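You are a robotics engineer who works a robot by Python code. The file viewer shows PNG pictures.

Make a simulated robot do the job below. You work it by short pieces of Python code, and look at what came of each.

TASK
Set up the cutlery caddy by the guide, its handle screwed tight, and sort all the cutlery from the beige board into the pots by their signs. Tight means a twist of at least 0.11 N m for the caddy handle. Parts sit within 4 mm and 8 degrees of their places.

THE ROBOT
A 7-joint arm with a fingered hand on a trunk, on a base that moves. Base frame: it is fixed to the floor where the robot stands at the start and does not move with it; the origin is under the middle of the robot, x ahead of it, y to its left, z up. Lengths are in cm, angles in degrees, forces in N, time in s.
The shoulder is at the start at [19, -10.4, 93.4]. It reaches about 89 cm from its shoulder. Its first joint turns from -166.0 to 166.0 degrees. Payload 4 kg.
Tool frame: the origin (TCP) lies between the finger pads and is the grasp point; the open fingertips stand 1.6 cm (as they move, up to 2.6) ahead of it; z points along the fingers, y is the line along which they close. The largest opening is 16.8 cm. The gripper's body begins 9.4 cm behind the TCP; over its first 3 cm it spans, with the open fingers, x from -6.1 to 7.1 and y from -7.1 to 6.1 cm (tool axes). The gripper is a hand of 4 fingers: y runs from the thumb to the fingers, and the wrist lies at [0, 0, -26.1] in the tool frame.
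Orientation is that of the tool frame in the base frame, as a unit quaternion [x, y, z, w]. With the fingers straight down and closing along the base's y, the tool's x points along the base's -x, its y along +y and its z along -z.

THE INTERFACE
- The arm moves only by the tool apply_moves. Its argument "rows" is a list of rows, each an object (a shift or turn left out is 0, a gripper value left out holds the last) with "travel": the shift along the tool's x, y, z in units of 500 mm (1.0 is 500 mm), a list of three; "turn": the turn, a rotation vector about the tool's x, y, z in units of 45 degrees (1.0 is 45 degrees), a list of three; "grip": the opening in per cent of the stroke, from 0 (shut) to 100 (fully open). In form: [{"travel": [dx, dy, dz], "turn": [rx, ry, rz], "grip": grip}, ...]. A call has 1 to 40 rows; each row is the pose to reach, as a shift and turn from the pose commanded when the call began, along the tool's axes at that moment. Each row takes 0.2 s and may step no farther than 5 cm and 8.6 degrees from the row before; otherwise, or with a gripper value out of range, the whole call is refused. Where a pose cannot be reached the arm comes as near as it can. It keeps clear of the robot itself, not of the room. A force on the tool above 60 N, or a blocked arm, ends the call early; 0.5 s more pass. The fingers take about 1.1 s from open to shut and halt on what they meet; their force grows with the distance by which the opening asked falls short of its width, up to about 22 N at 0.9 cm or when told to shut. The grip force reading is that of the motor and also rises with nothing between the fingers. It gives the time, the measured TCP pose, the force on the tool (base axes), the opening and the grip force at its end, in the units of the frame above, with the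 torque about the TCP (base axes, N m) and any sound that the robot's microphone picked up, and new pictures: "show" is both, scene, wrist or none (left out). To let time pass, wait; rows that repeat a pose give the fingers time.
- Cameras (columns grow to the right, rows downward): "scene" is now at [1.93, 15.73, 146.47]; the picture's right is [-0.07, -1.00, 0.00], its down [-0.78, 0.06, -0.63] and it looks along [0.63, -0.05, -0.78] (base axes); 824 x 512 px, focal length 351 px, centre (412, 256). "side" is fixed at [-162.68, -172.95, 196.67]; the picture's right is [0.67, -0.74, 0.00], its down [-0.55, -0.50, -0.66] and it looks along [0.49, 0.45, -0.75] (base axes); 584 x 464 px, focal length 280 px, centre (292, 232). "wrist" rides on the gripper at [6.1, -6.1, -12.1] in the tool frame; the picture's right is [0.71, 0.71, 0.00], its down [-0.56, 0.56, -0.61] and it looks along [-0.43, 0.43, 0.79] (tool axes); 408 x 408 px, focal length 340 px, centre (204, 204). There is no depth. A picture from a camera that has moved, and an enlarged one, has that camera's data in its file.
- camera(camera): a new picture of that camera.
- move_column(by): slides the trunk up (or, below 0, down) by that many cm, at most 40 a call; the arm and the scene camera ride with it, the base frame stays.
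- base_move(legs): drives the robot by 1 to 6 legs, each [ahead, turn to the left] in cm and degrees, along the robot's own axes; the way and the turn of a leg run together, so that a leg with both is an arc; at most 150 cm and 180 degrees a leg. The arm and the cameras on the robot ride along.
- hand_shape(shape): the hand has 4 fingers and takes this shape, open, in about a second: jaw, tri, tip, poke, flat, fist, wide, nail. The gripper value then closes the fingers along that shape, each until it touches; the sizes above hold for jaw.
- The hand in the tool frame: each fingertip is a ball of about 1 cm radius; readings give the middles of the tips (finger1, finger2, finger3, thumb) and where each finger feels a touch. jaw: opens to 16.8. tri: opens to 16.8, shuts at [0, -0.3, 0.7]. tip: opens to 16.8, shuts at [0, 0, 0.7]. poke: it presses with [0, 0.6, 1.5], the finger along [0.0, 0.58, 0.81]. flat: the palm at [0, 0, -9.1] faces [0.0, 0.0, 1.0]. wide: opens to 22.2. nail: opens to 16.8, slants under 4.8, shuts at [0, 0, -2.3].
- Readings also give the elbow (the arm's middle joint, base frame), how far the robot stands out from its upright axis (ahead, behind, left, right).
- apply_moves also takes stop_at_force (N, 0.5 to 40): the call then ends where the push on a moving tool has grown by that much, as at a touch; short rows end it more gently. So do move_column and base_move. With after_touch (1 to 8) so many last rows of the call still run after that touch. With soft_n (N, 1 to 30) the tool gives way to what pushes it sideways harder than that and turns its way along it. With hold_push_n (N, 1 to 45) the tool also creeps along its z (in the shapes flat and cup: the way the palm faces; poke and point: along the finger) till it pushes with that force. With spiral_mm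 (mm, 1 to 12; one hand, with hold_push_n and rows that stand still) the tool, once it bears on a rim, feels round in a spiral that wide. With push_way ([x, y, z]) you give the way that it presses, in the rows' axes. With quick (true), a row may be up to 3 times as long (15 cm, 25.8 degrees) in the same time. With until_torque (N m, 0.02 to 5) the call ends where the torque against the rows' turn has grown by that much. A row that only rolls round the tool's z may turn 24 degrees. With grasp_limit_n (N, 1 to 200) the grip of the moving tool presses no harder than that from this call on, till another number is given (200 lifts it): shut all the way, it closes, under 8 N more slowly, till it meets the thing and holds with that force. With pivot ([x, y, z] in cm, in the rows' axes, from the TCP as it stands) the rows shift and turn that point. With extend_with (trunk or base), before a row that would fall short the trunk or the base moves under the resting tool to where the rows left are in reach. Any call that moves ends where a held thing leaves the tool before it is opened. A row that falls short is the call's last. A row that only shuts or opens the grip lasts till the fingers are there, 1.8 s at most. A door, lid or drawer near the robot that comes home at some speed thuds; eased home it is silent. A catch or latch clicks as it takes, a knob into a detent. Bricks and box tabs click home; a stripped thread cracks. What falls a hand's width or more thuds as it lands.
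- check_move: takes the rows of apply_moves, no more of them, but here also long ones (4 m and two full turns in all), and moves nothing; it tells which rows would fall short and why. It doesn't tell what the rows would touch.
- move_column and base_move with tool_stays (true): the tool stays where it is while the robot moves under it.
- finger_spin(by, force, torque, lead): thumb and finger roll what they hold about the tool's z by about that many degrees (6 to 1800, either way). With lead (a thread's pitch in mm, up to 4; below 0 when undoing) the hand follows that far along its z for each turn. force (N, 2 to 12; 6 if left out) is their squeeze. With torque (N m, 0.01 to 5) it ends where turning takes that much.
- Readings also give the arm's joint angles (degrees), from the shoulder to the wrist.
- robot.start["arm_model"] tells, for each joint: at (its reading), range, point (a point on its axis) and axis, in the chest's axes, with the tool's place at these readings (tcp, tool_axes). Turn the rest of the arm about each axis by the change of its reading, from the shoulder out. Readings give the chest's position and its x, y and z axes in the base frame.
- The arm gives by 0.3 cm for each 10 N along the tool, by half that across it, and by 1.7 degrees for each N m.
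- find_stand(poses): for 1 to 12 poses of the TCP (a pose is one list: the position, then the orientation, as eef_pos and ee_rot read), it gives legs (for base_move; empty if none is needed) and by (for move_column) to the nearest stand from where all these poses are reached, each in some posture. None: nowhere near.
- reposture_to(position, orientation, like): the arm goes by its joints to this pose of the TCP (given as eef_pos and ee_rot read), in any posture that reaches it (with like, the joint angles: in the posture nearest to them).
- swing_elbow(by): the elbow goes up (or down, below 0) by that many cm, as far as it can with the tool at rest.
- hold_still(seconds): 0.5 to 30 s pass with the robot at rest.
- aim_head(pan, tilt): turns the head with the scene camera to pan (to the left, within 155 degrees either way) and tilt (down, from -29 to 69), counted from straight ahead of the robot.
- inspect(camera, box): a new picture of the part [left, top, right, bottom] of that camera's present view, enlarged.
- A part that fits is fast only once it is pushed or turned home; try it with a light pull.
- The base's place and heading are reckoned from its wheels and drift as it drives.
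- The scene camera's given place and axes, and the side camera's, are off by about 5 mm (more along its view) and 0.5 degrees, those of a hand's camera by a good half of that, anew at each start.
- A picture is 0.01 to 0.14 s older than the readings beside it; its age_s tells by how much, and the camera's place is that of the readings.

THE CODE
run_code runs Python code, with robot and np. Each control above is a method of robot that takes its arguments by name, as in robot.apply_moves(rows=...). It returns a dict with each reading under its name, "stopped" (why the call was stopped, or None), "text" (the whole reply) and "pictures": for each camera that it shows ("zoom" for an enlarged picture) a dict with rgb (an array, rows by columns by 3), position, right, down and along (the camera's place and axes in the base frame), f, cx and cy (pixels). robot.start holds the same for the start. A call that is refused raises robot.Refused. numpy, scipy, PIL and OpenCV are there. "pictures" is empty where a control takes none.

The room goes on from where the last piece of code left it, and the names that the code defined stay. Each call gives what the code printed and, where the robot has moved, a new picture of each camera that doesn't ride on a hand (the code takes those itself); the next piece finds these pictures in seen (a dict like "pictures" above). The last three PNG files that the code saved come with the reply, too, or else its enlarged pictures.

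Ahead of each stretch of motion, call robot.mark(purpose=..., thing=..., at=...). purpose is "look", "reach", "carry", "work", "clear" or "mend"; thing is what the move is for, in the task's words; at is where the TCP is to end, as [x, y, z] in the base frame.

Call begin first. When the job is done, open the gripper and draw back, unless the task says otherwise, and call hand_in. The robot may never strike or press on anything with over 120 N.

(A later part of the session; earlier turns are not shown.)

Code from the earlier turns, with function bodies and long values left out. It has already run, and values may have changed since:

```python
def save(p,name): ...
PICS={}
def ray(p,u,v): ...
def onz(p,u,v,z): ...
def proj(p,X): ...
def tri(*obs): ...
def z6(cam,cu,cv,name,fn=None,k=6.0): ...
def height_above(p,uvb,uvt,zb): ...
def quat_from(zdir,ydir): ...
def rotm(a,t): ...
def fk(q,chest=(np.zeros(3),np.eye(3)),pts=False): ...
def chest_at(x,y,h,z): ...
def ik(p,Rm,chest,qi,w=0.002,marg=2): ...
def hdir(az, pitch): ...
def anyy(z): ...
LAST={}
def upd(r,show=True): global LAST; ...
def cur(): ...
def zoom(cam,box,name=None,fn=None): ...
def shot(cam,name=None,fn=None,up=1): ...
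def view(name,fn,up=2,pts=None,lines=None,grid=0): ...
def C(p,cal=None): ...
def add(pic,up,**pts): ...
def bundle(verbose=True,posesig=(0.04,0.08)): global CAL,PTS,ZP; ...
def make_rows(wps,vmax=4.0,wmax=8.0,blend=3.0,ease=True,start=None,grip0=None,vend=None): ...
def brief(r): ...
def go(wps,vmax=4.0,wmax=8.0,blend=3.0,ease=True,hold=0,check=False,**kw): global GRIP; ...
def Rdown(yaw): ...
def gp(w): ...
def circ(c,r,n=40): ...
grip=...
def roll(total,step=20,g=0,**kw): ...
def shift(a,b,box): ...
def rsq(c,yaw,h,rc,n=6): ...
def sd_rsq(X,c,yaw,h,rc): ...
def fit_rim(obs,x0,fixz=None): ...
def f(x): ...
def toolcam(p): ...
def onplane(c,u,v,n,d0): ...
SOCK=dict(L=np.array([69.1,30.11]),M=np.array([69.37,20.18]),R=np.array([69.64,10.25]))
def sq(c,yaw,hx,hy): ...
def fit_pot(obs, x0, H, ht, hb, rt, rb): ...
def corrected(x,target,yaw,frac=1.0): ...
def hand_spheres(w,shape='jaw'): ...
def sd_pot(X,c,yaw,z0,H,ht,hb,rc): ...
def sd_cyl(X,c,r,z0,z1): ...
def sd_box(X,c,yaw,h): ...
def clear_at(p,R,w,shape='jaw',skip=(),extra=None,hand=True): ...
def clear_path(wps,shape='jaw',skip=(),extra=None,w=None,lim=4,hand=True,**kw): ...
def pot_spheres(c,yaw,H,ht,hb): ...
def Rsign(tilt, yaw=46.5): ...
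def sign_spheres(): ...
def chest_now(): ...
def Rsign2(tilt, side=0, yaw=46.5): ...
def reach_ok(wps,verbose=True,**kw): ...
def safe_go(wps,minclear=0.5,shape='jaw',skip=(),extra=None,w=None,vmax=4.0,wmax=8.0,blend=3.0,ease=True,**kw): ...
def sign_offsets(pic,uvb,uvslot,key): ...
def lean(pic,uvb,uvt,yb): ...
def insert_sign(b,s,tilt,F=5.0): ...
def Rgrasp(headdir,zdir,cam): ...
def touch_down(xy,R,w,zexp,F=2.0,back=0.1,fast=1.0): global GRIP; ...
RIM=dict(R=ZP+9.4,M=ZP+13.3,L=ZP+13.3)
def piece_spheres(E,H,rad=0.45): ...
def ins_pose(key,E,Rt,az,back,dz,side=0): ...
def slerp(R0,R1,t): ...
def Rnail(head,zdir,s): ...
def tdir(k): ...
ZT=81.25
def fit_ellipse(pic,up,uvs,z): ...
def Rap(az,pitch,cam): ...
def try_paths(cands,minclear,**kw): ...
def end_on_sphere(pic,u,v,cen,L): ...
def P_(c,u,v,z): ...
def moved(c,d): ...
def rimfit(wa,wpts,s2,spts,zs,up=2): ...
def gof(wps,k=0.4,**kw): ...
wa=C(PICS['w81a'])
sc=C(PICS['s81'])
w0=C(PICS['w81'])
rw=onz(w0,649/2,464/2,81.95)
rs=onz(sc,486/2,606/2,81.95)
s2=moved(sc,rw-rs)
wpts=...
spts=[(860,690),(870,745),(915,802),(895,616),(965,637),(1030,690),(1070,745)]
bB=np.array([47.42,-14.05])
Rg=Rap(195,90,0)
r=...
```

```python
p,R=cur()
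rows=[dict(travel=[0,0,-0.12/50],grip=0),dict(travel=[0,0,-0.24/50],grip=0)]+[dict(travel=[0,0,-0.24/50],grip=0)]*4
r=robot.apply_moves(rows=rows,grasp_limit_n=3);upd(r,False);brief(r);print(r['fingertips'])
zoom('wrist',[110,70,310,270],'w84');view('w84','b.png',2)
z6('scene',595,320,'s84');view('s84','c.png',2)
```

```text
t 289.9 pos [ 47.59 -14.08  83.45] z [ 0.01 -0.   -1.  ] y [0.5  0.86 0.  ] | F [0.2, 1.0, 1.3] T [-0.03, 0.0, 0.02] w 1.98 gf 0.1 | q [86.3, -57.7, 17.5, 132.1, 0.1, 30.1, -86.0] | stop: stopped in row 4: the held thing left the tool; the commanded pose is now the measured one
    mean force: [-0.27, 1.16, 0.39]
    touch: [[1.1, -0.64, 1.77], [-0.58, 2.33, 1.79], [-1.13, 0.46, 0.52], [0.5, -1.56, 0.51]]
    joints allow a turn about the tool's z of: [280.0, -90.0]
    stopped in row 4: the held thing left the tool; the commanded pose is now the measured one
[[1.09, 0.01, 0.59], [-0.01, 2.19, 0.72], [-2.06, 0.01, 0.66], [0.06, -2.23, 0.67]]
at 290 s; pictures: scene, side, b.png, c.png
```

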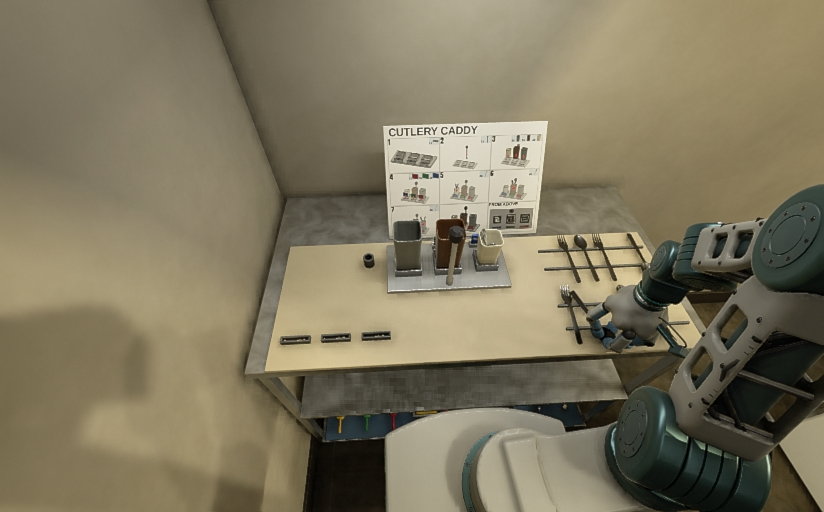

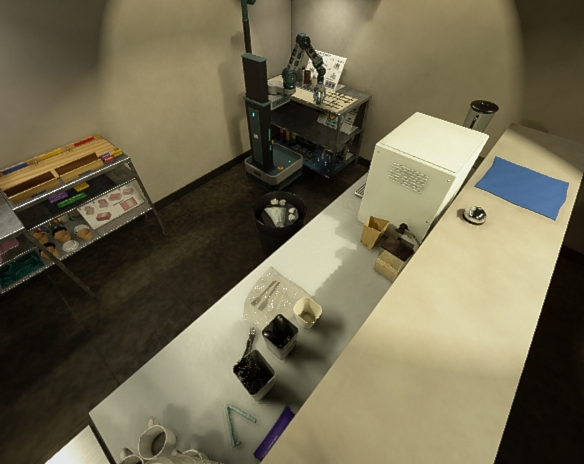

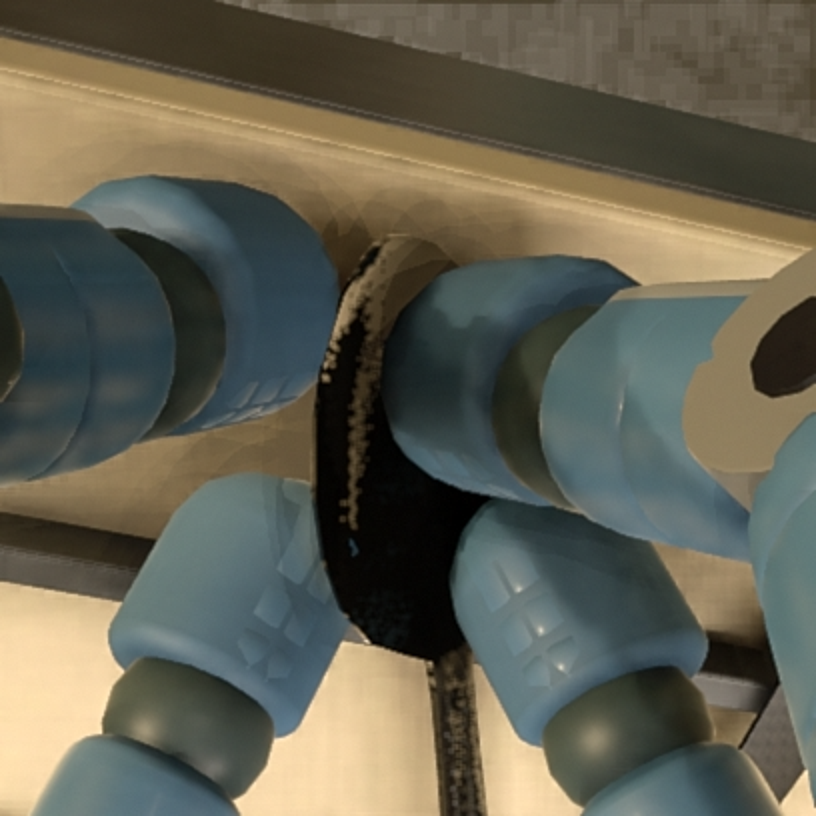

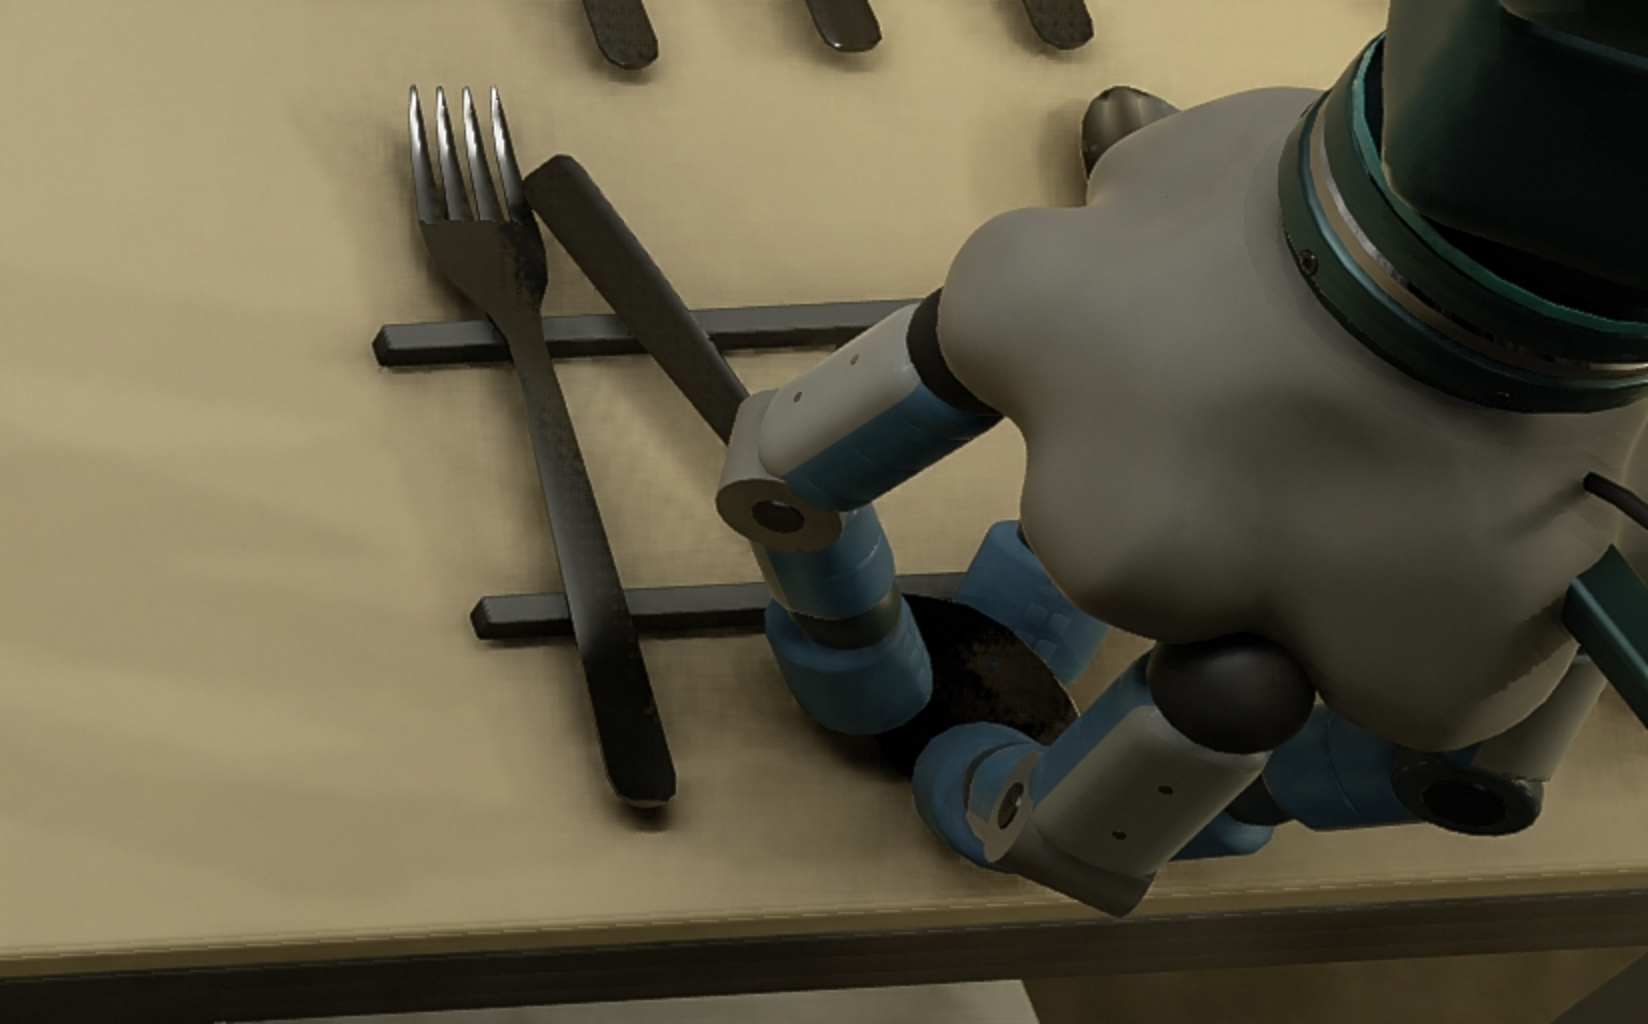

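```python
r=grip(0,n=4,grasp_limit_n=5)
zoom('wrist',[110,70,310,270],'w85');view('w85','b.png',2)
z6('scene',595,320,'s85');view('s85','c.png',2)
```

```text
t 290.9 pos [ 47.5  -14.14  83.47] z [ 0. -0. -1.] y [0.5  0.86 0.  ] | F [-1.3, 0.8, 2.4] T [0.06, 0.02, 0.05] w 1.8 gf 5.0 | q [86.3, -57.7, 17.4, 132.1, 0.0, 30.3, -86.0] | stop: None
    mean force: [-0.23, 0.82, 2.4]
    touch: [[0.52, -0.57, 1.4], [-0.32, 1.9, 1.45], [-0.81, 0.22, 0.54], [0.47, -1.27, 0.52]]
    joints allow a turn about the tool's z of: [280.0, -90.0]
[[0.65, 0.01, 0.49], [0.02, 2.03, 0.61], [-1.46, -0.02, 0.51], [-0.04, -1.94, 0.61]]
at 291 s; pictures: scene, side, b.png, c.png
```

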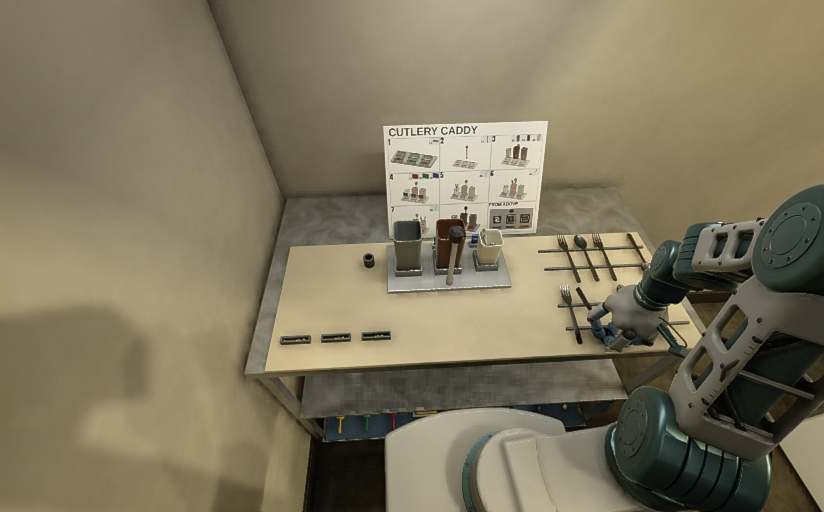

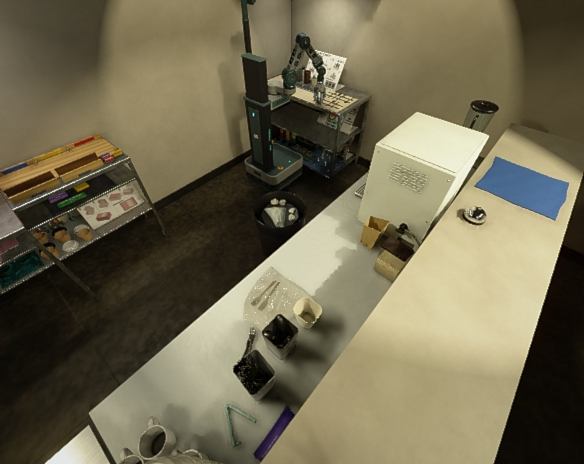

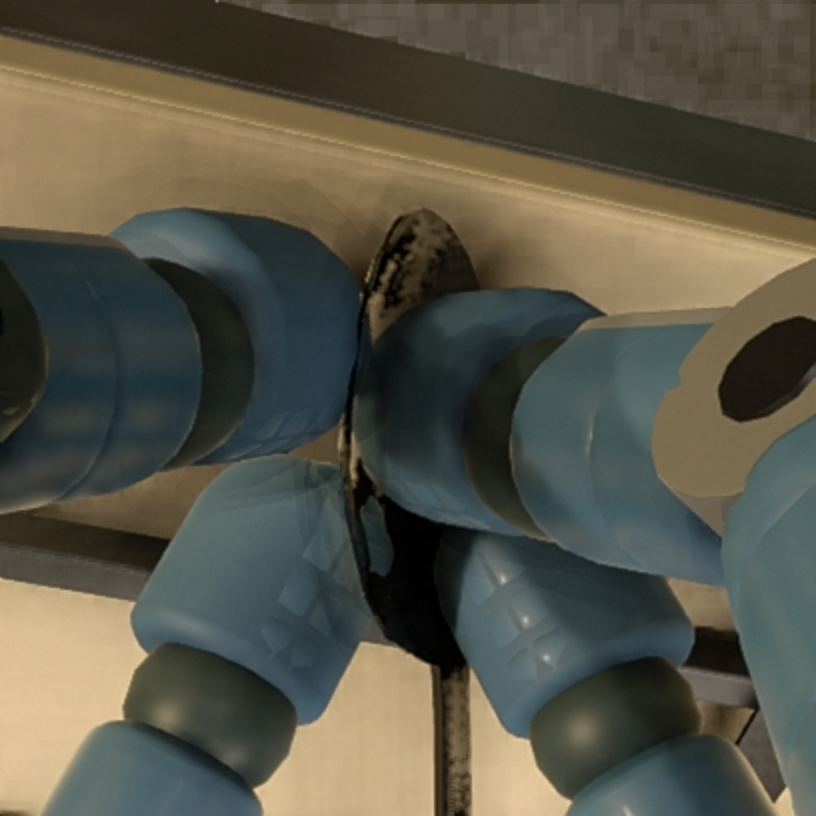

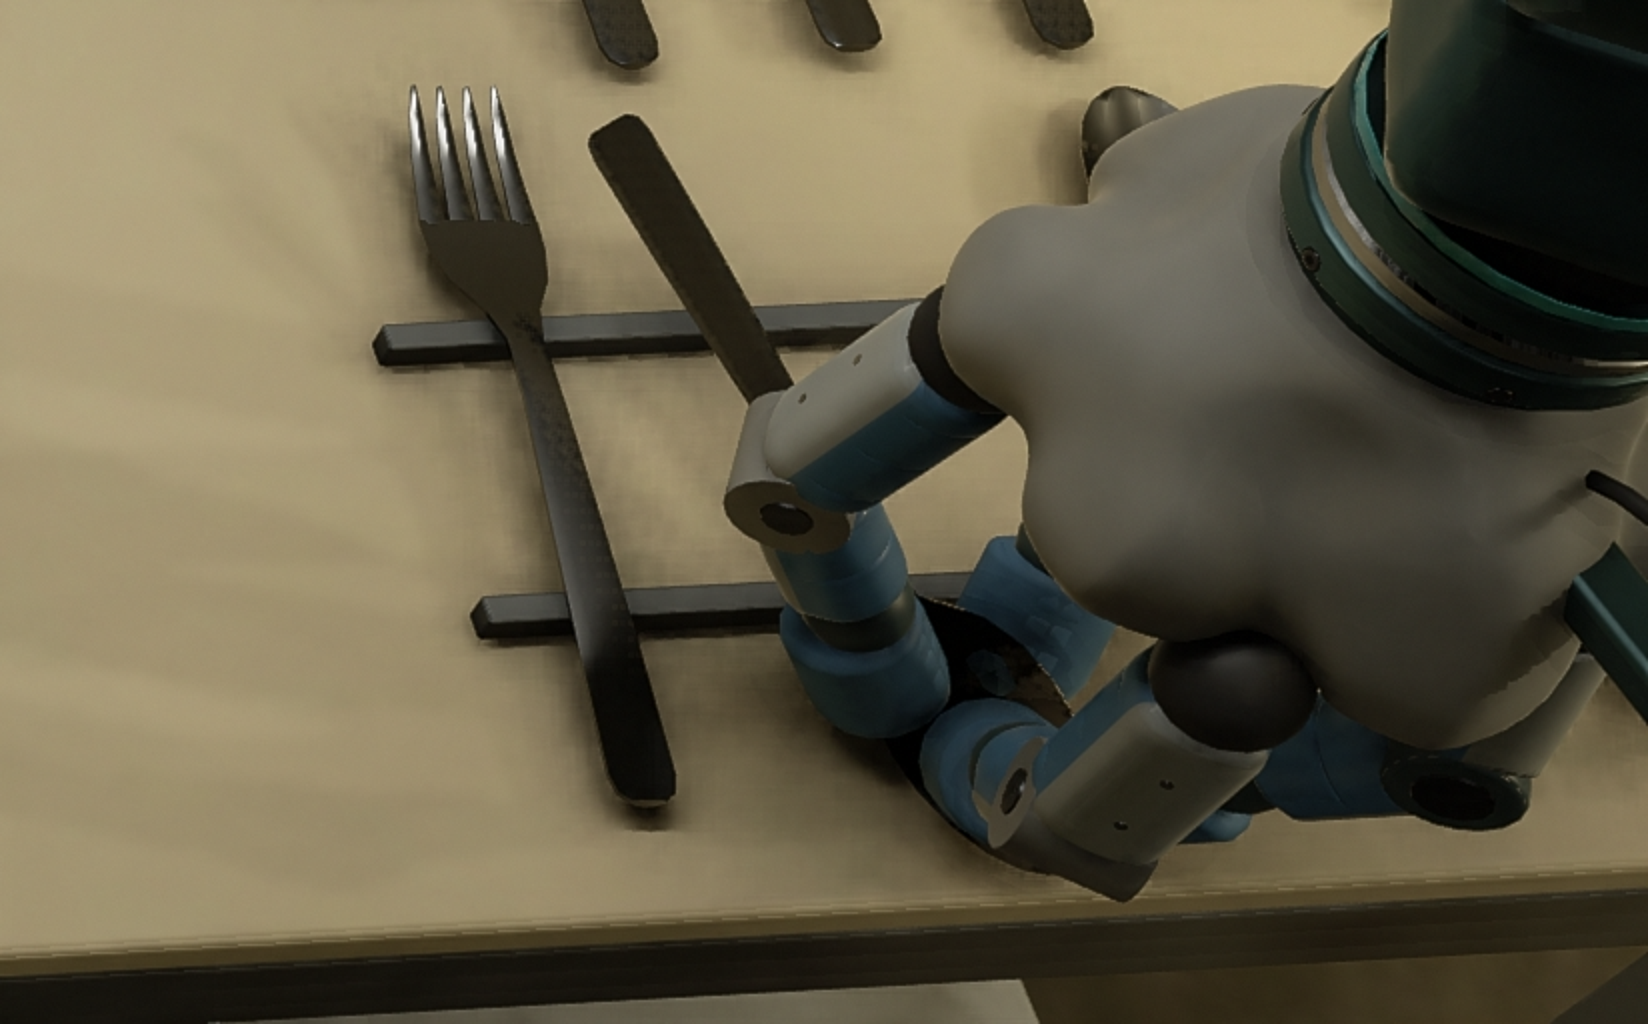

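```python
r=grip(0,n=4,grasp_limit_n=10)
zoom('wrist',[110,70,310,270],'w86');view('w86','b.png',2)
z6('scene',595,320,'s86');view('s86','c.png',2)
```

```text
t 291.7 pos [ 47.49 -14.1   83.49] z [ 0. -0. -1.] y [0.5  0.86 0.  ] | F [0.2, 1.6, 3.5] T [0.08, 0.01, 0.0] w 1.84 gf 10.3 | q [86.3, -57.7, 17.4, 132.1, 0.0, 30.4, -86.0] | stop: None
    mean force: [-0.77, 1.03, 3.29]
    touch: [[0.42, -0.54, 1.04], [-0.42, 1.85, 1.41], [-0.87, 0.24, 0.35], [0.55, -1.17, 0.52]]
    joints allow a turn about the tool's z of: [280.0, -90.0]
[[0.62, 0.0, 0.45], [-0.03, 1.87, 0.54], [-1.38, 0.0, 0.44], [-0.02, -1.65, 0.45]]
at 292 s; pictures: scene, side, b.png, c.png
```

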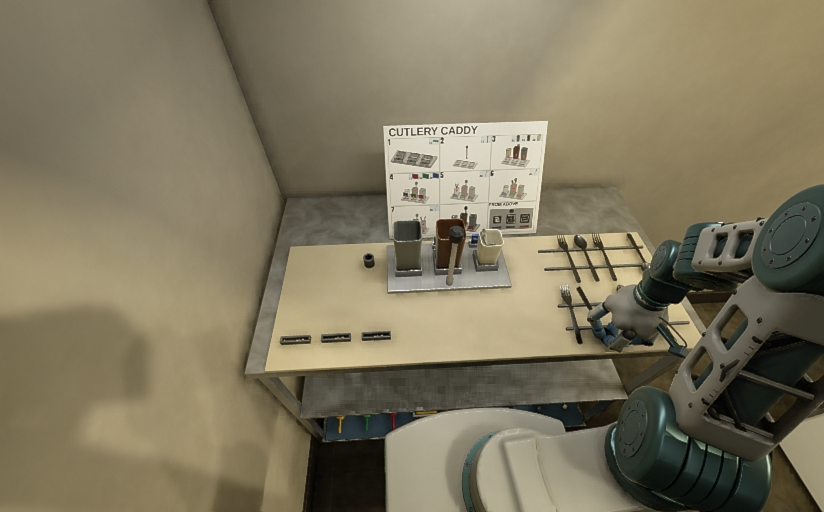

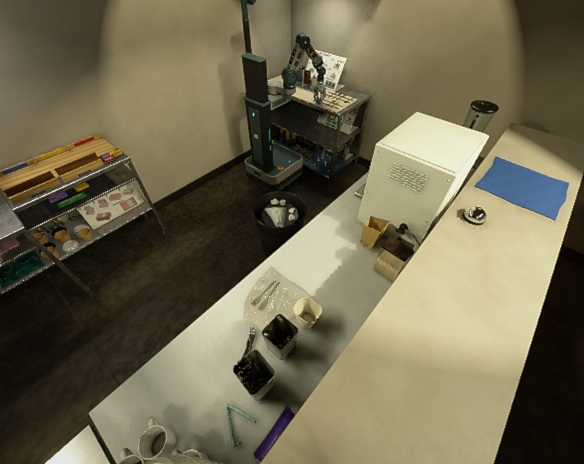

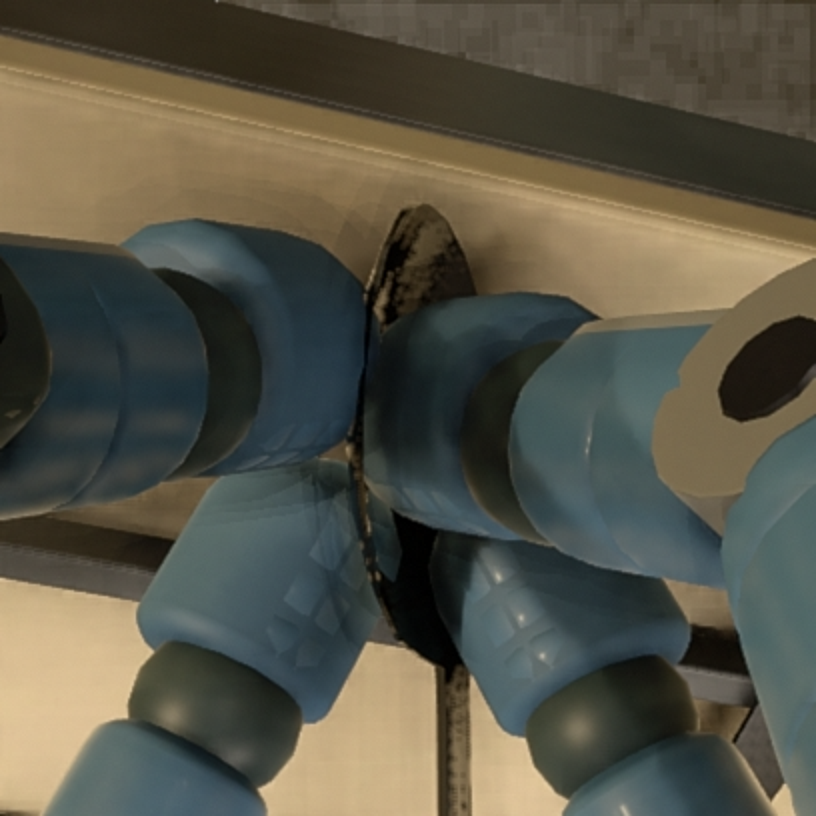

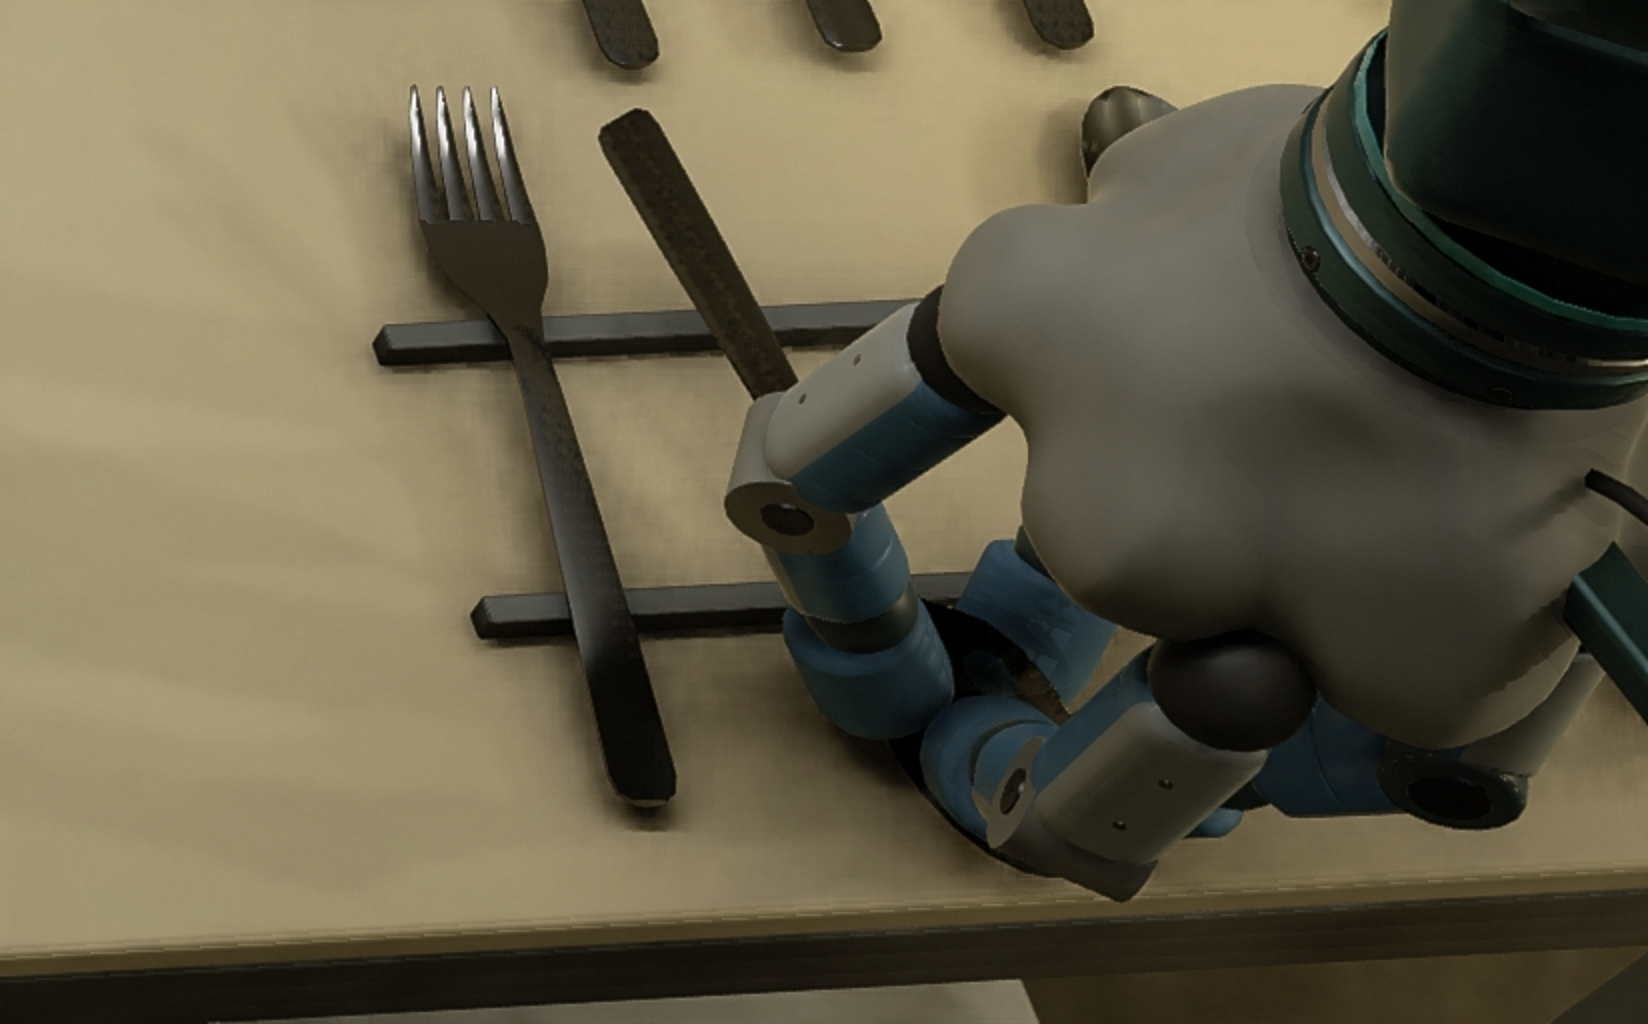

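```python
p,R=cur()
robot.mark(purpose='carry',thing='spoon',at=[70.3,21.0,102.0])
r=go([(p+[0,0,0.8],Rg,0,0.35),(p+[0.8,0.3,2.6],Rg,0,0.8)],blend=1)
print(r['fingertips'])
shot('wrist','w87','a.png',2)
z6('scene',595,315,'s87');view('s87','c.png',2)
```

```text
t 293.4 pos [ 48.18 -13.86  86.17] z [ 0. -0. -1.] y [ 0.5   0.86 -0.  ] | F [-0.7, 0.8, 0.2] T [0.03, 0.04, 0.03] w 1.63 gf 10.0 | q [85.2, -57.4, 13.4, 130.8, 0.1, 35.6, -85.2] | stop: None
    touch: [[0.21, -0.5, 0.67], [-0.45, 1.83, 1.43], [-0.71, 0.36, 0.55], [0.53, -1.15, 0.57]]
    joints allow a turn about the tool's z of: [280.0, -90.0]
[[0.62, 0.01, 0.54], [-0.03, 1.87, 0.54], [-1.38, 0.0, 0.44], [-0.02, -1.65, 0.45]]
at 293 s; pictures: scene, side, a.png, c.png
```

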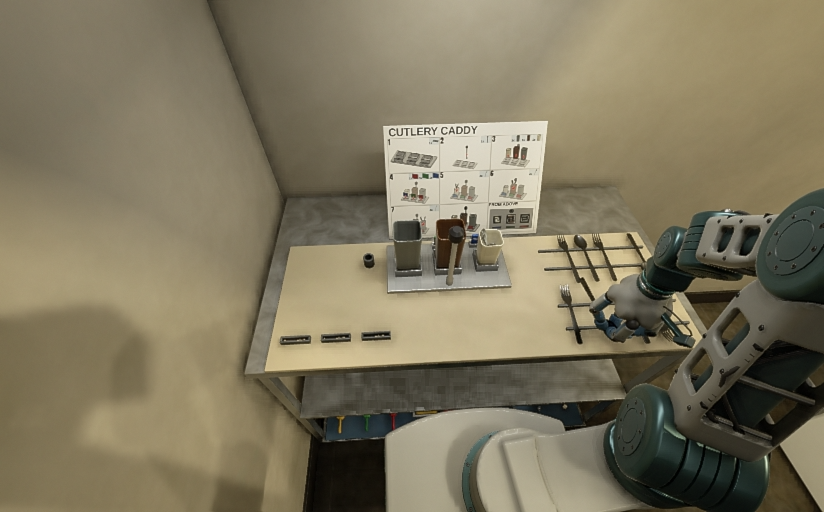

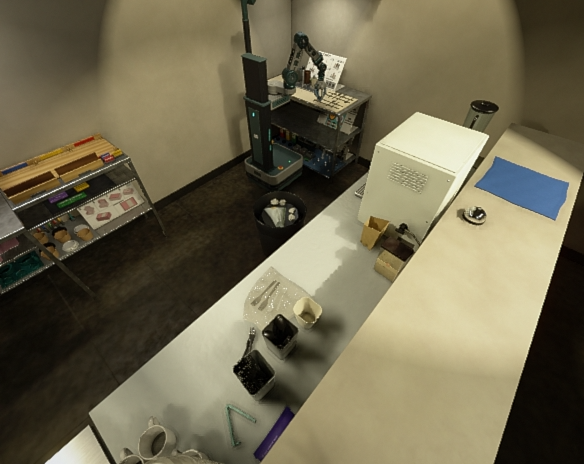

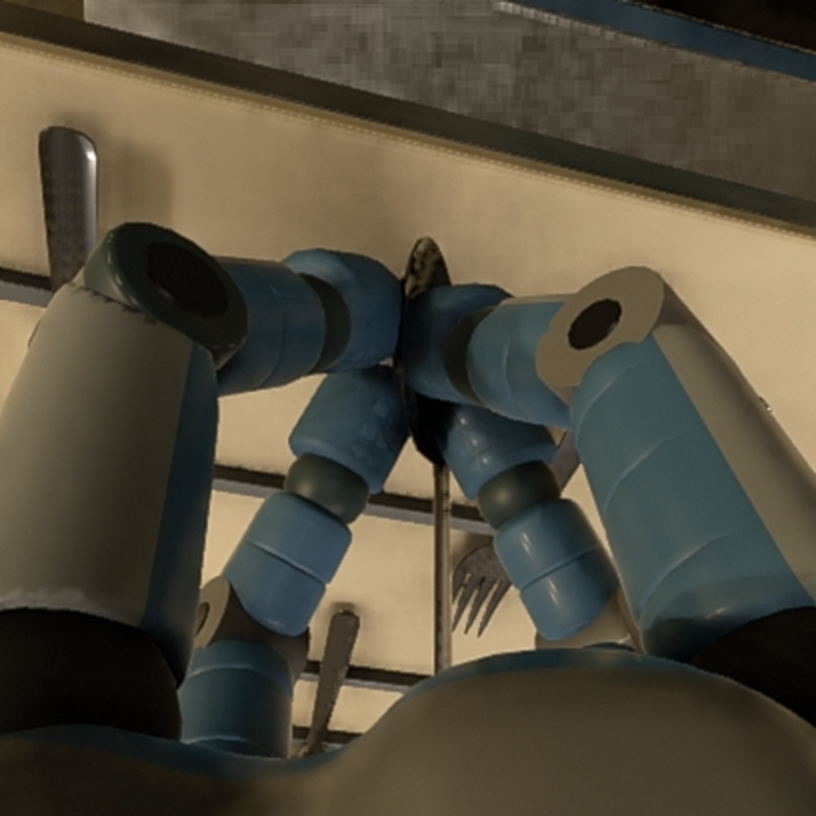

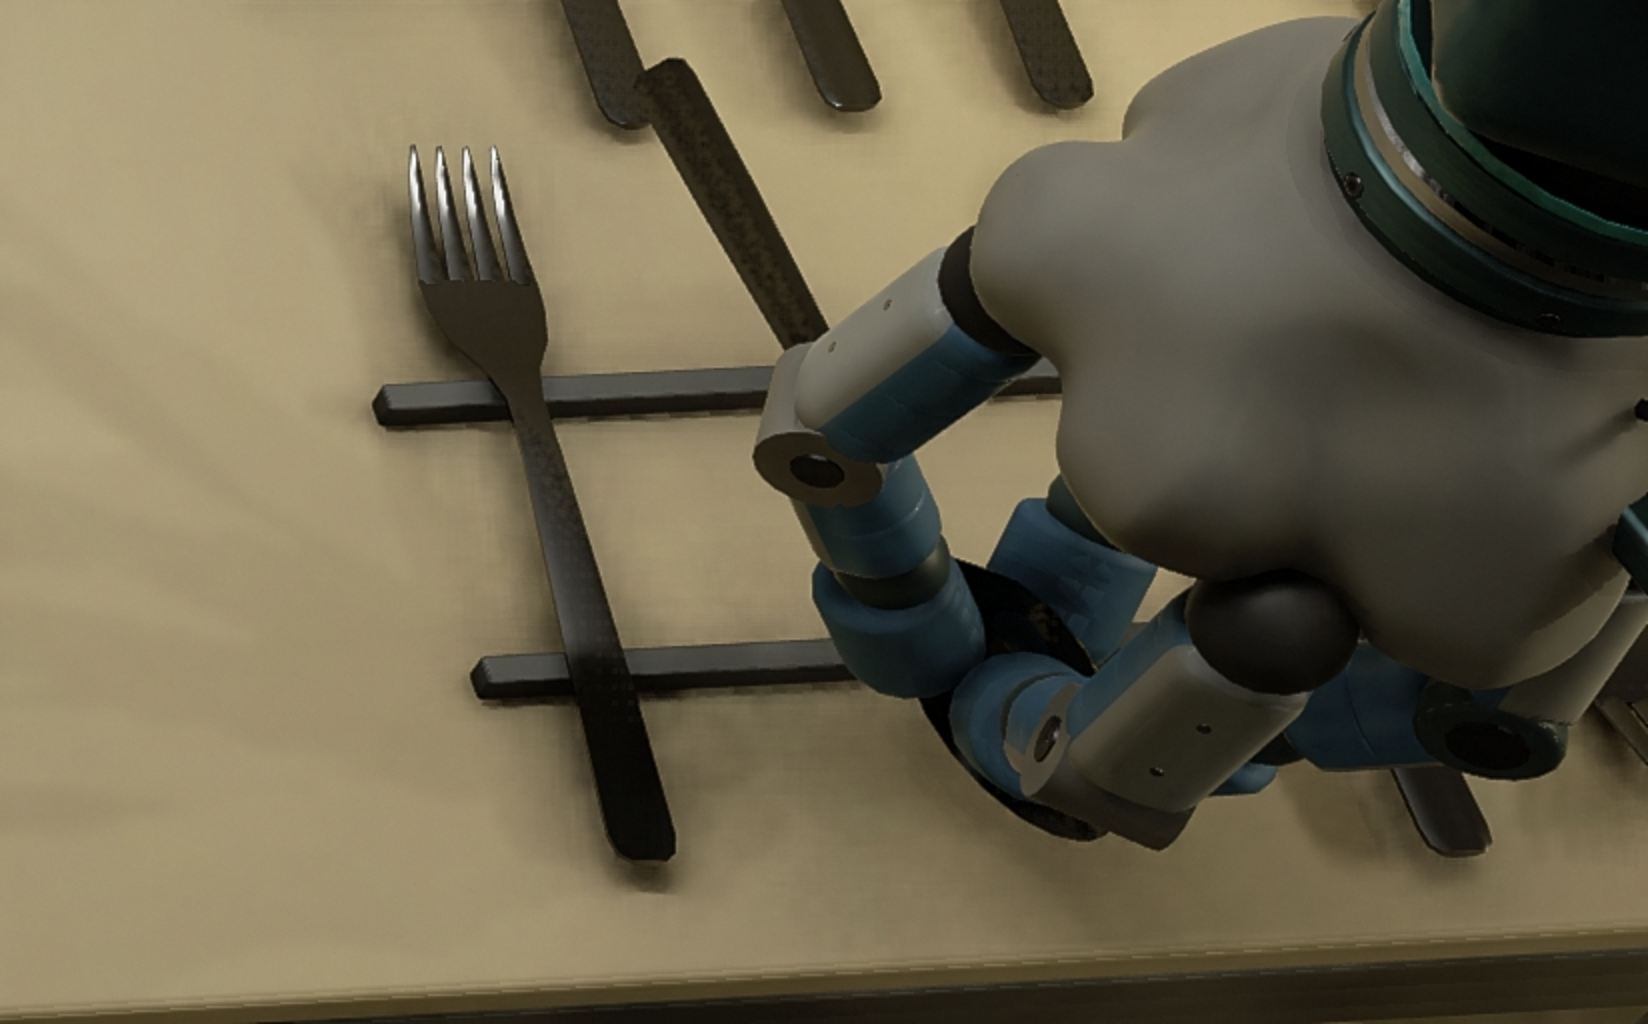

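```python
p,R=cur()
def end_by_plane(wpic,a,b,spic,uv,off=(-0.33,-0.33,0),up=2):
    w=C(PICS[wpic]);o,d1=ray(w,a[0]/up,a[1]/up);_,d2=ray(w,b[0]/up,b[1]/up);n=np.cross(d1,d2);n/=np.linalg.norm(n)
    so,sd=ray(C(PICS[spic]),uv[0]/up,uv[1]/up);so=so+np.array(off);return so+sd*((o-so)@n)/(sd@n)
Ew=end_by_plane('w87',(441,470),(442,660),'s87',(660,68));E=R.inv().apply(Ew-p);print(Ew,E,np.linalg.norm(E-[0,0,0.9]))
H=np.array([1.9,-1.6,0.9]);ex=piece_spheres(E,H)
for az in(70,80,90):
  for pitch in(8,14,20):
    Rt=Rap(az,pitch,0)
    ax=Rt.apply(H-E);ax/=np.linalg.norm(ax)
    for ztcp in(100.5,101.5):
        # the spoon crosses the rim's plane at the pot's middle (+0.5 in x)
        Hw=Rt.apply([0,0,0.9]);X=np.array([SOCK['M'][0]+0.5,SOCK['M'][1],0]);t=(RIM['M']-1.5-(ztcp+Hw[2]))/ax[2]
        pin=np.array([X[0]-Hw[0]-ax[0]*t,X[1]-Hw[1]-ax[1]*t,ztcp])
        print(az,pitch,pin.round(1),'tilt',round(np.degrees(np.arccos(ax[2]))),{k:round(v,1) for k,v in clear_at(pin,Rt,1.2).items() if v<2.5},{k:round(v,1) for k,v in clear_at(pin,Rt,3).items() if v<2.5})
```

```text
[59.81 -9.85 88.29] [-8.04  9.32 -2.09] 12.665302542857717
70 8 [ 70.   21.5 100.5] tilt 20 {'rod': 0.1, 'knob': -0.2, 'brown': 0.6, 'tea': 2.1} {'rod': -0.0, 'knob': -0.1, 'brown': 0.4, 'tea': 2.1}
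70 8 [ 70.1  21.8 101.5] tilt 20 {'rod': -0.1, 'knob': -1.0, 'brown': 1.4} {'rod': -0.3, 'knob': -1.0, 'brown': 1.3}
70 14 [ 70.3  22.1 100.5] tilt 26 {'rod': -0.1, 'knob': -0.6, 'brown': 0.9} {'rod': -0.3, 'knob': -0.5, 'brown': 0.7}
70 14 [ 70.4  22.6 101.5] tilt 26 {'rod': -0.2, 'knob': -1.2, 'brown': 1.8} {'rod': -0.5, 'knob': -1.4, 'brown': 1.6}
70 20 [ 70.5  22.9 100.5] tilt 32 {'rod': -0.2, 'knob': -1.1, 'brown': 1.3} {'rod': -0.5, 'knob': -0.9, 'brown': 1.1}
70 20 [ 70.7  23.5 101.5] tilt 32 {'rod': -0.1, 'knob': -1.1, 'brown': 2.3} {'rod': -0.5, 'knob': -1.5, 'brown': 2.1}
80 8 [ 69.8  21.5 100.5] tilt 20 {'rod': 0.9, 'knob': 0.2, 'brown': 0.6, 'tea': 2.0} {'rod': 0.7, 'knob': 0.1, 'brown': 0.4, 'tea': 2.0}
80 8 [ 69.8  21.8 101.5] tilt 20 {'rod': 0.7, 'knob': -0.2, 'brown': 1.4} {'rod': 0.4, 'knob': -0.5, 'brown': 1.2}
80 14 [ 69.9  22.2 100.5] tilt 26 {'rod': 0.7, 'knob': -0.1, 'brown': 0.9} {'rod': 0.5, 'knob': -0.2, 'brown': 0.7}
80 14 [ 69.9  22.7 101.5] tilt 26 {'rod': 0.4, 'knob': -0.5, 'brown': 1.8} {'rod': 0.2, 'knob': -0.7, 'brown': 1.6}
80 20 [ 70.   23.  100.5] tilt 32 {'rod': 0.4, 'knob': -0.5, 'brown': 1.3} {'rod': 0.3, 'knob': -0.6, 'brown': 1.1}
80 20 [ 70.1  23.6 101.5] tilt 32 {'rod': 0.2, 'knob': -0.8, 'brown': 2.3} {'rod': -0.1, 'knob': -1.0, 'brown': 2.1}
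90 8 [ 69.6  21.4 100.5] tilt 20 {'rod': 1.5, 'knob': 0.7, 'brown': 0.5, 'tea': 2.0} {'rod': 1.3, 'knob': 0.5, 'brown': 0.3, 'tea': 2.0}
90 8 [ 69.5  21.8 101.5] tilt 20 {'rod': 1.4, 'knob': 0.4, 'brown': 1.3} {'rod': 1.0, 'knob': 0.1, 'brown': 1.2}
90 14 [ 69.6  22.2 100.5] tilt 26 {'rod': 1.4, 'knob': 0.4, 'brown': 0.8} {'rod': 1.0, 'knob': 0.2, 'brown': 0.7}
90 14 [ 69.5  22.6 101.5] tilt 26 {'rod': 1.1, 'knob': 0.1, 'brown': 1.8} {'rod': 0.8, 'knob': -0.1, 'brown': 1.6}
90 20 [ 69.5  22.9 100.5] tilt 32 {'rod': 1.1, 'knob': 0.1, 'brown': 1.3} {'rod': 0.8, 'knob': -0.1, 'brown': 1.2}
90 20 [ 69.5  23.6 101.5] tilt 32 {'rod': 0.8, 'knob': -0.2, 'brown': 2.3} {'rod': 0.5, 'knob': -0.5, 'brown': 2.1}
at 293 s; pictures: none, as the robot has not moved
```

```python
def pot_poses(key,E,Rt,ztcp,dx=0.0,dy=0.0,Hc=(0,0,0.9),above=1.6,lag=0.35):
    """pa: handle end just over the rim; pb: TCP at ztcp, the part inside the pot centred on (dx,dy)"""
    Ew=Rt.apply(E);Hw=Rt.apply(Hc);ax=(Hw-Ew)/np.linalg.norm(Hw-Ew)
    X=np.array([SOCK[key][0]+dx,SOCK[key][1]+dy])
    ze=ztcp+Ew[2];zm=RIM[key]-lag*(RIM[key]-ze)
    eb=X-ax[:2]/ax[2]*(zm-ze)
    pb=np.array([*(eb-Ew[:2]),ztcp]);pa=np.array([*(X-Ew[:2]),RIM[key]+above-Ew[2]])
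    print('tilt',round(np.degrees(np.arccos(ax[2])),1),'end at release',np.r_[eb-SOCK[key],ze].round(1),'pa',pa.round(1),'pb',pb.round(1))
    return pa,pb
for az,pitch in[(88,5),(85,8),(80,5)]:
    Rt=Rap(az,pitch,0);pa,pb=pot_poses('M',E,Rt,101,1.1,0)
    print({k:round(v,1) for k,v in clear_at(pb,Rt,1.4).items() if v<2.5},{k:round(v,1) for k,v in clear_at(pb,Rt,3).items() if v<2.5})
    c=[([51,-12.5,90.5],Rap(185,84,0),0,2.5),([59,-5,99],Rap(140,55,0),0),([68,9,108.5],Rap(100,20,0),0),(pa+[0,-2,0.8],Rap(az+2,pitch+2,0),0),(pa,Rt,0,1.5)]
    print(reach_ok(c,wmax=7,blend=5),clear_path(c,extra=ex,w=1.4,wmax=7,blend=5),reach_ok(c+[(pb,Rt,0)],wmax=7,blend=5))
```

```text
tilt 19.1 end at release [ 1.4 -1.5 89. ] pa [ 69.7  23.4 109.4] pb [ 70.   21.8 101. ]
{'rod': 1.4, 'knob': 0.5, 'brown': 0.5, 'tea': 1.8} {'rod': 1.2, 'knob': 0.4, 'brown': 0.3, 'tea': 1.8}
CHECK: would fall short: row 13, 14, 15, 16, 17, 18, 19, 20, 21, 22, 23 (row 13: joint 6 at its end (1 is at the shoulder); short by 1.7 cm and 4.0 degrees; no clear posture reaches the last pose from here; it does with the base 20.0 cm ahead and 0.0 to the left and the trunk moved by -30.0; it does with the tool turned by [0.0, -1.0, -15.0] degrees about the base axes; with extend_with the robot looks for a place from which the rows are in reach)
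23 rows; clearances: {'table': (3.5, 0), 'knob': (3.3, 22), 'brown': (1.6, 22)}
CHECK: would fall short: row 13, 14, 15, 16, 17, 18, 19, 20, 21, 22, 23, 24, 25 (row 13: joint 6 at its end (1 is at the shoulder); short by 1.8 cm and 5.0 degrees; no clear posture reaches the last pose from here; it does with the base 20.0 cm ahead and 0.0 to the left; it does with the tool turned by [0.0, -1.0, -15.0] degrees about the base axes; with extend_with the robot looks for a place from which the rows are in reach)
False 1.6 False
tilt 22.1 end at release [ 1.3 -1.7 89.1] pa [ 69.9  24.  109.3] pb [ 70.1  22.3 101. ]
{'rod': 1.1, 'knob': 0.2, 'brown': 0.7, 'tea': 2.5} {'rod': 0.9, 'knob': 0.1, 'brown': 0.6, 'tea': 2.5}
CHECK: would fall short: row 13, 14, 15, 16, 17, 18, 19, 20, 21, 22, 23, 24 (row 13: joint 6 at its end (1 is at the shoulder); short by 0.6 cm and 2.0 degrees; no clear posture reaches the last pose from here; it does with the base 20.0 cm ahead and 0.0 to the left and the trunk moved by -30.0; it does with the tool turned by [0.0, -2.0, -15.0] degrees about the base axes; with extend_with the robot looks for a place from which the rows are in reach)
24 rows; clearances: {'table': (3.5, 0), 'knob': (3.4, 23), 'brown': (1.6, 23)}
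CHECK: would fall short: row 13, 14, 15, 16, 17, 18, 19, 20, 21, 22, 23, 24, 25, 26 (row 13: joint 6 at its end (1 is at the shoulder); short by 0.8 cm and 2.0 degrees; no clear posture reaches the last pose from here; it does with the base 10.0 cm ahead and 0.0 to the left; it does with the tool turned by [0.0, -2.0, -15.0] degrees about the base axes; with extend_with the robot looks for a place from which the rows are in reach)
False 1.6 False
tilt 19.1 end at release [ 1.2 -1.5 89. ] pa [ 70.1  23.4 109.4] pb [ 70.2  21.9 101. ]
{'rod': 0.9, 'knob': 0.1, 'brown': 0.6, 'tea': 1.8} {'rod': 0.7, 'knob': 0.1, 'brown': 0.4, 'tea': 1.8}
CHECK: would fall short: row 13, 14, 15, 16, 17, 18, 19, 20, 21, 22, 23 (row 13: joint 6 at its end (1 is at the shoulder); short by 1.7 cm and 5.0 degrees; no clear posture reaches the last pose from here; it does with the base 20.0 cm ahead and 0.0 to the left and the trunk moved by -30.0; it does with the tool turned by [10.0, -3.0, -11.0] degrees about the base axes; with extend_with the robot looks for a place from which the rows are in reach)
23 rows; clearances: {'table': (3.5, 0), 'knob': (3.3, 22), 'brown': (1.6, 22)}
CHECK: would fall short: row 13, 14, 15, 16, 17, 18, 19, 20, 21, 22, 23, 24, 25, 26 (row 13: joint 6 at its end (1 is at the shoulder); short by 0.8 cm and 2.0 degrees; no clear posture reaches the last pose from here; it does with the base 10.0 cm ahead and 0.0 to the left; it does with the tool turned by [10.0, -3.0, -11.0] degrees about the base axes; with extend_with the robot looks for a place from which the rows are in reach)
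False 1.6 False
at 293 s; pictures: scene, side
```

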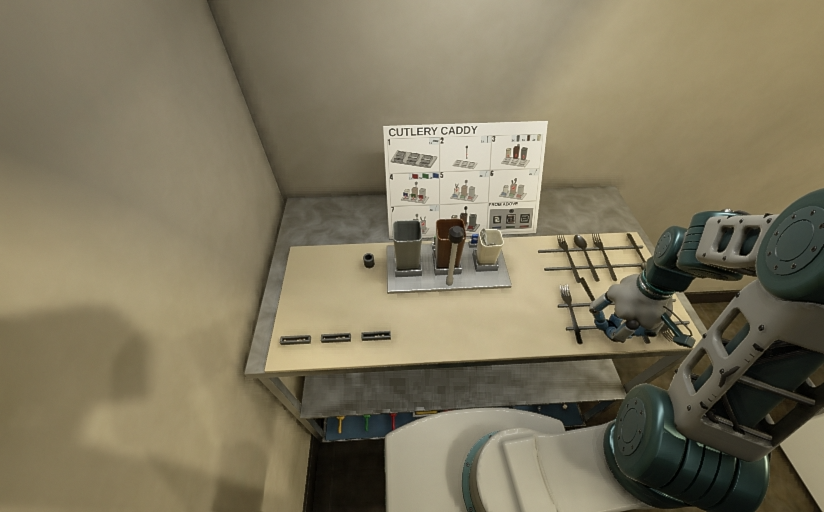

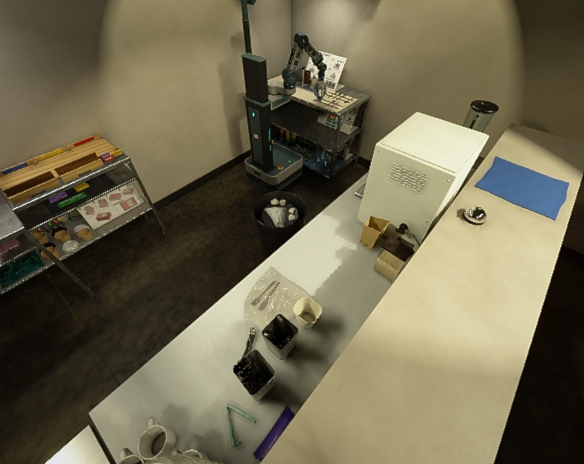

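```python
ch=chest_now()
def pot_pb(key,E,Rt,ztcp,dx,dy,Hc=(0,0,0.9),lag=0.35):
    Ew=Rt.apply(E);Hw=Rt.apply(Hc);ax=(Hw-Ew)/np.linalg.norm(Hw-Ew)
    X=np.array([SOCK[key][0]+dx,SOCK[key][1]+dy]);ze=ztcp+Ew[2];zm=RIM[key]-lag*(RIM[key]-ze)
    eb=X-ax[:2]/ax[2]*(zm-ze);return np.array([*(eb-Ew[:2]),ztcp]),np.degrees(np.arccos(ax[2]))
q0=np.array([82,-55,42,116,-67,-4,55.])
for z in(101.5,104,109):
  for pitch in(5,15,25):
    s=''
    for az in(50,60,70,80,90):
        Rt=Rap(az,pitch,0);pb,t=pot_pb('M',E,Rt,z,1.0,-0.8)
        q,e=ik(pb,Rt,ch,q0,marg=1)
        cl=min(clear_at(pb,Rt,2.0).values())
        s+=f' | az{az} e{e:.1f} cl{cl:.1f} q{np.round(q[[0,2,4,5]]).astype(int)}'
    print(z,pitch,s)
```

```text
101.5 5  | az50 e12.5 cl-1.1 q[ 135   82  -83 -114] | az60 e13.8 cl-0.8 q[ 129   80  -83 -114] | az70 e16.2 cl-0.4 q[ 125   79  -83 -114] | az80 e25.5 cl0.2 q[ 43 117 -83 -31] | az90 e25.9 cl0.7 q[ 45 116 -83 -30]
101.5 15  | az50 e8.8 cl-1.6 q[ 107   70  -83 -114] | az60 e10.0 cl-1.1 q[ 116   76  -83 -114] | az70 e12.6 cl-0.8 q[ 118   77  -83 -109] | az80 e15.4 cl-0.3 q[ 118   77  -83 -100] | az90 e18.4 cl0.3 q[118  77 -83 -92]
101.5 25  | az50 e6.3 cl-1.4 q[ 101   72  -83 -114] | az60 e7.3 cl-1.0 q[ 102   71  -83 -108] | az70 e9.3 cl-0.7 q[108  73 -83 -99] | az80 e11.8 cl-0.6 q[111  75 -83 -91] | az90 e14.5 cl-0.3 q[113  76 -83 -83]
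104 5  | az50 e12.5 cl-1.7 q[ 125   74  -83 -114] | az60 e13.7 cl-1.2 q[ 124   75  -83 -114] | az70 e16.1 cl-0.9 q[ 122   75  -83 -114] | az80 e19.1 cl-0.2 q[ 121   74  -83 -110] | az90 e27.1 cl0.4 q[ 44 116 -83 -28]
104 15  | az50 e9.1 cl-0.7 q[ 105   68  -83 -114] | az60 e10.2 cl-0.9 q[ 112   71  -83 -114] | az70 e12.6 cl-0.8 q[ 115   73  -83 -109] | az80 e15.4 cl-0.7 q[ 116   73  -83 -101] | az90 e18.4 cl-0.2 q[115  73 -83 -92]
104 25  | az50 e7.2 cl1.0 q[  98   70  -83 -114] | az60 e8.0 cl0.6 q[  97   67  -83 -108] | az70 e9.7 cl0.3 q[ 104   70  -83 -100] | az80 e11.9 cl-0.2 q[108  71 -83 -92] | az90 e14.5 cl-0.4 q[110  72 -83 -84]
109 5  | az50 e12.7 cl3.0 q[ 111   63  -83 -114] | az60 e13.9 cl2.8 q[ 117   67  -83 -114] | az70 e16.2 cl2.8 q[ 118   68  -83 -114] | az80 e19.2 cl2.8 q[ 117   68  -83 -111] | az90 e29.8 cl2.9 q[ 42 115 -83 -22]
109 15  | az50 e10.1 cl4.4 q[ 101   63  -83 -114] | az60 e11.1 cl4.1 q[ 105   65  -83 -114] | az70 e13.2 cl3.8 q[ 110   67  -83 -110] | az80 e15.7 cl3.6 q[ 112   67  -83 -102] | az90 e18.6 cl3.6 q[112  67 -83 -94]
109 25  | az50 e9.5 cl6.5 q[  90   65  -83 -112] | az60 e9.8 cl6.1 q[  91   62  -83 -107] | az70 e11.0 cl5.5 q[  97   63  -83 -100] | az80 e12.7 cl5.1 q[102  65 -83 -93] | az90 e14.9 cl4.7 q[105  66 -83 -85]
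at 293 s; pictures: none, as the robot has not moved
```

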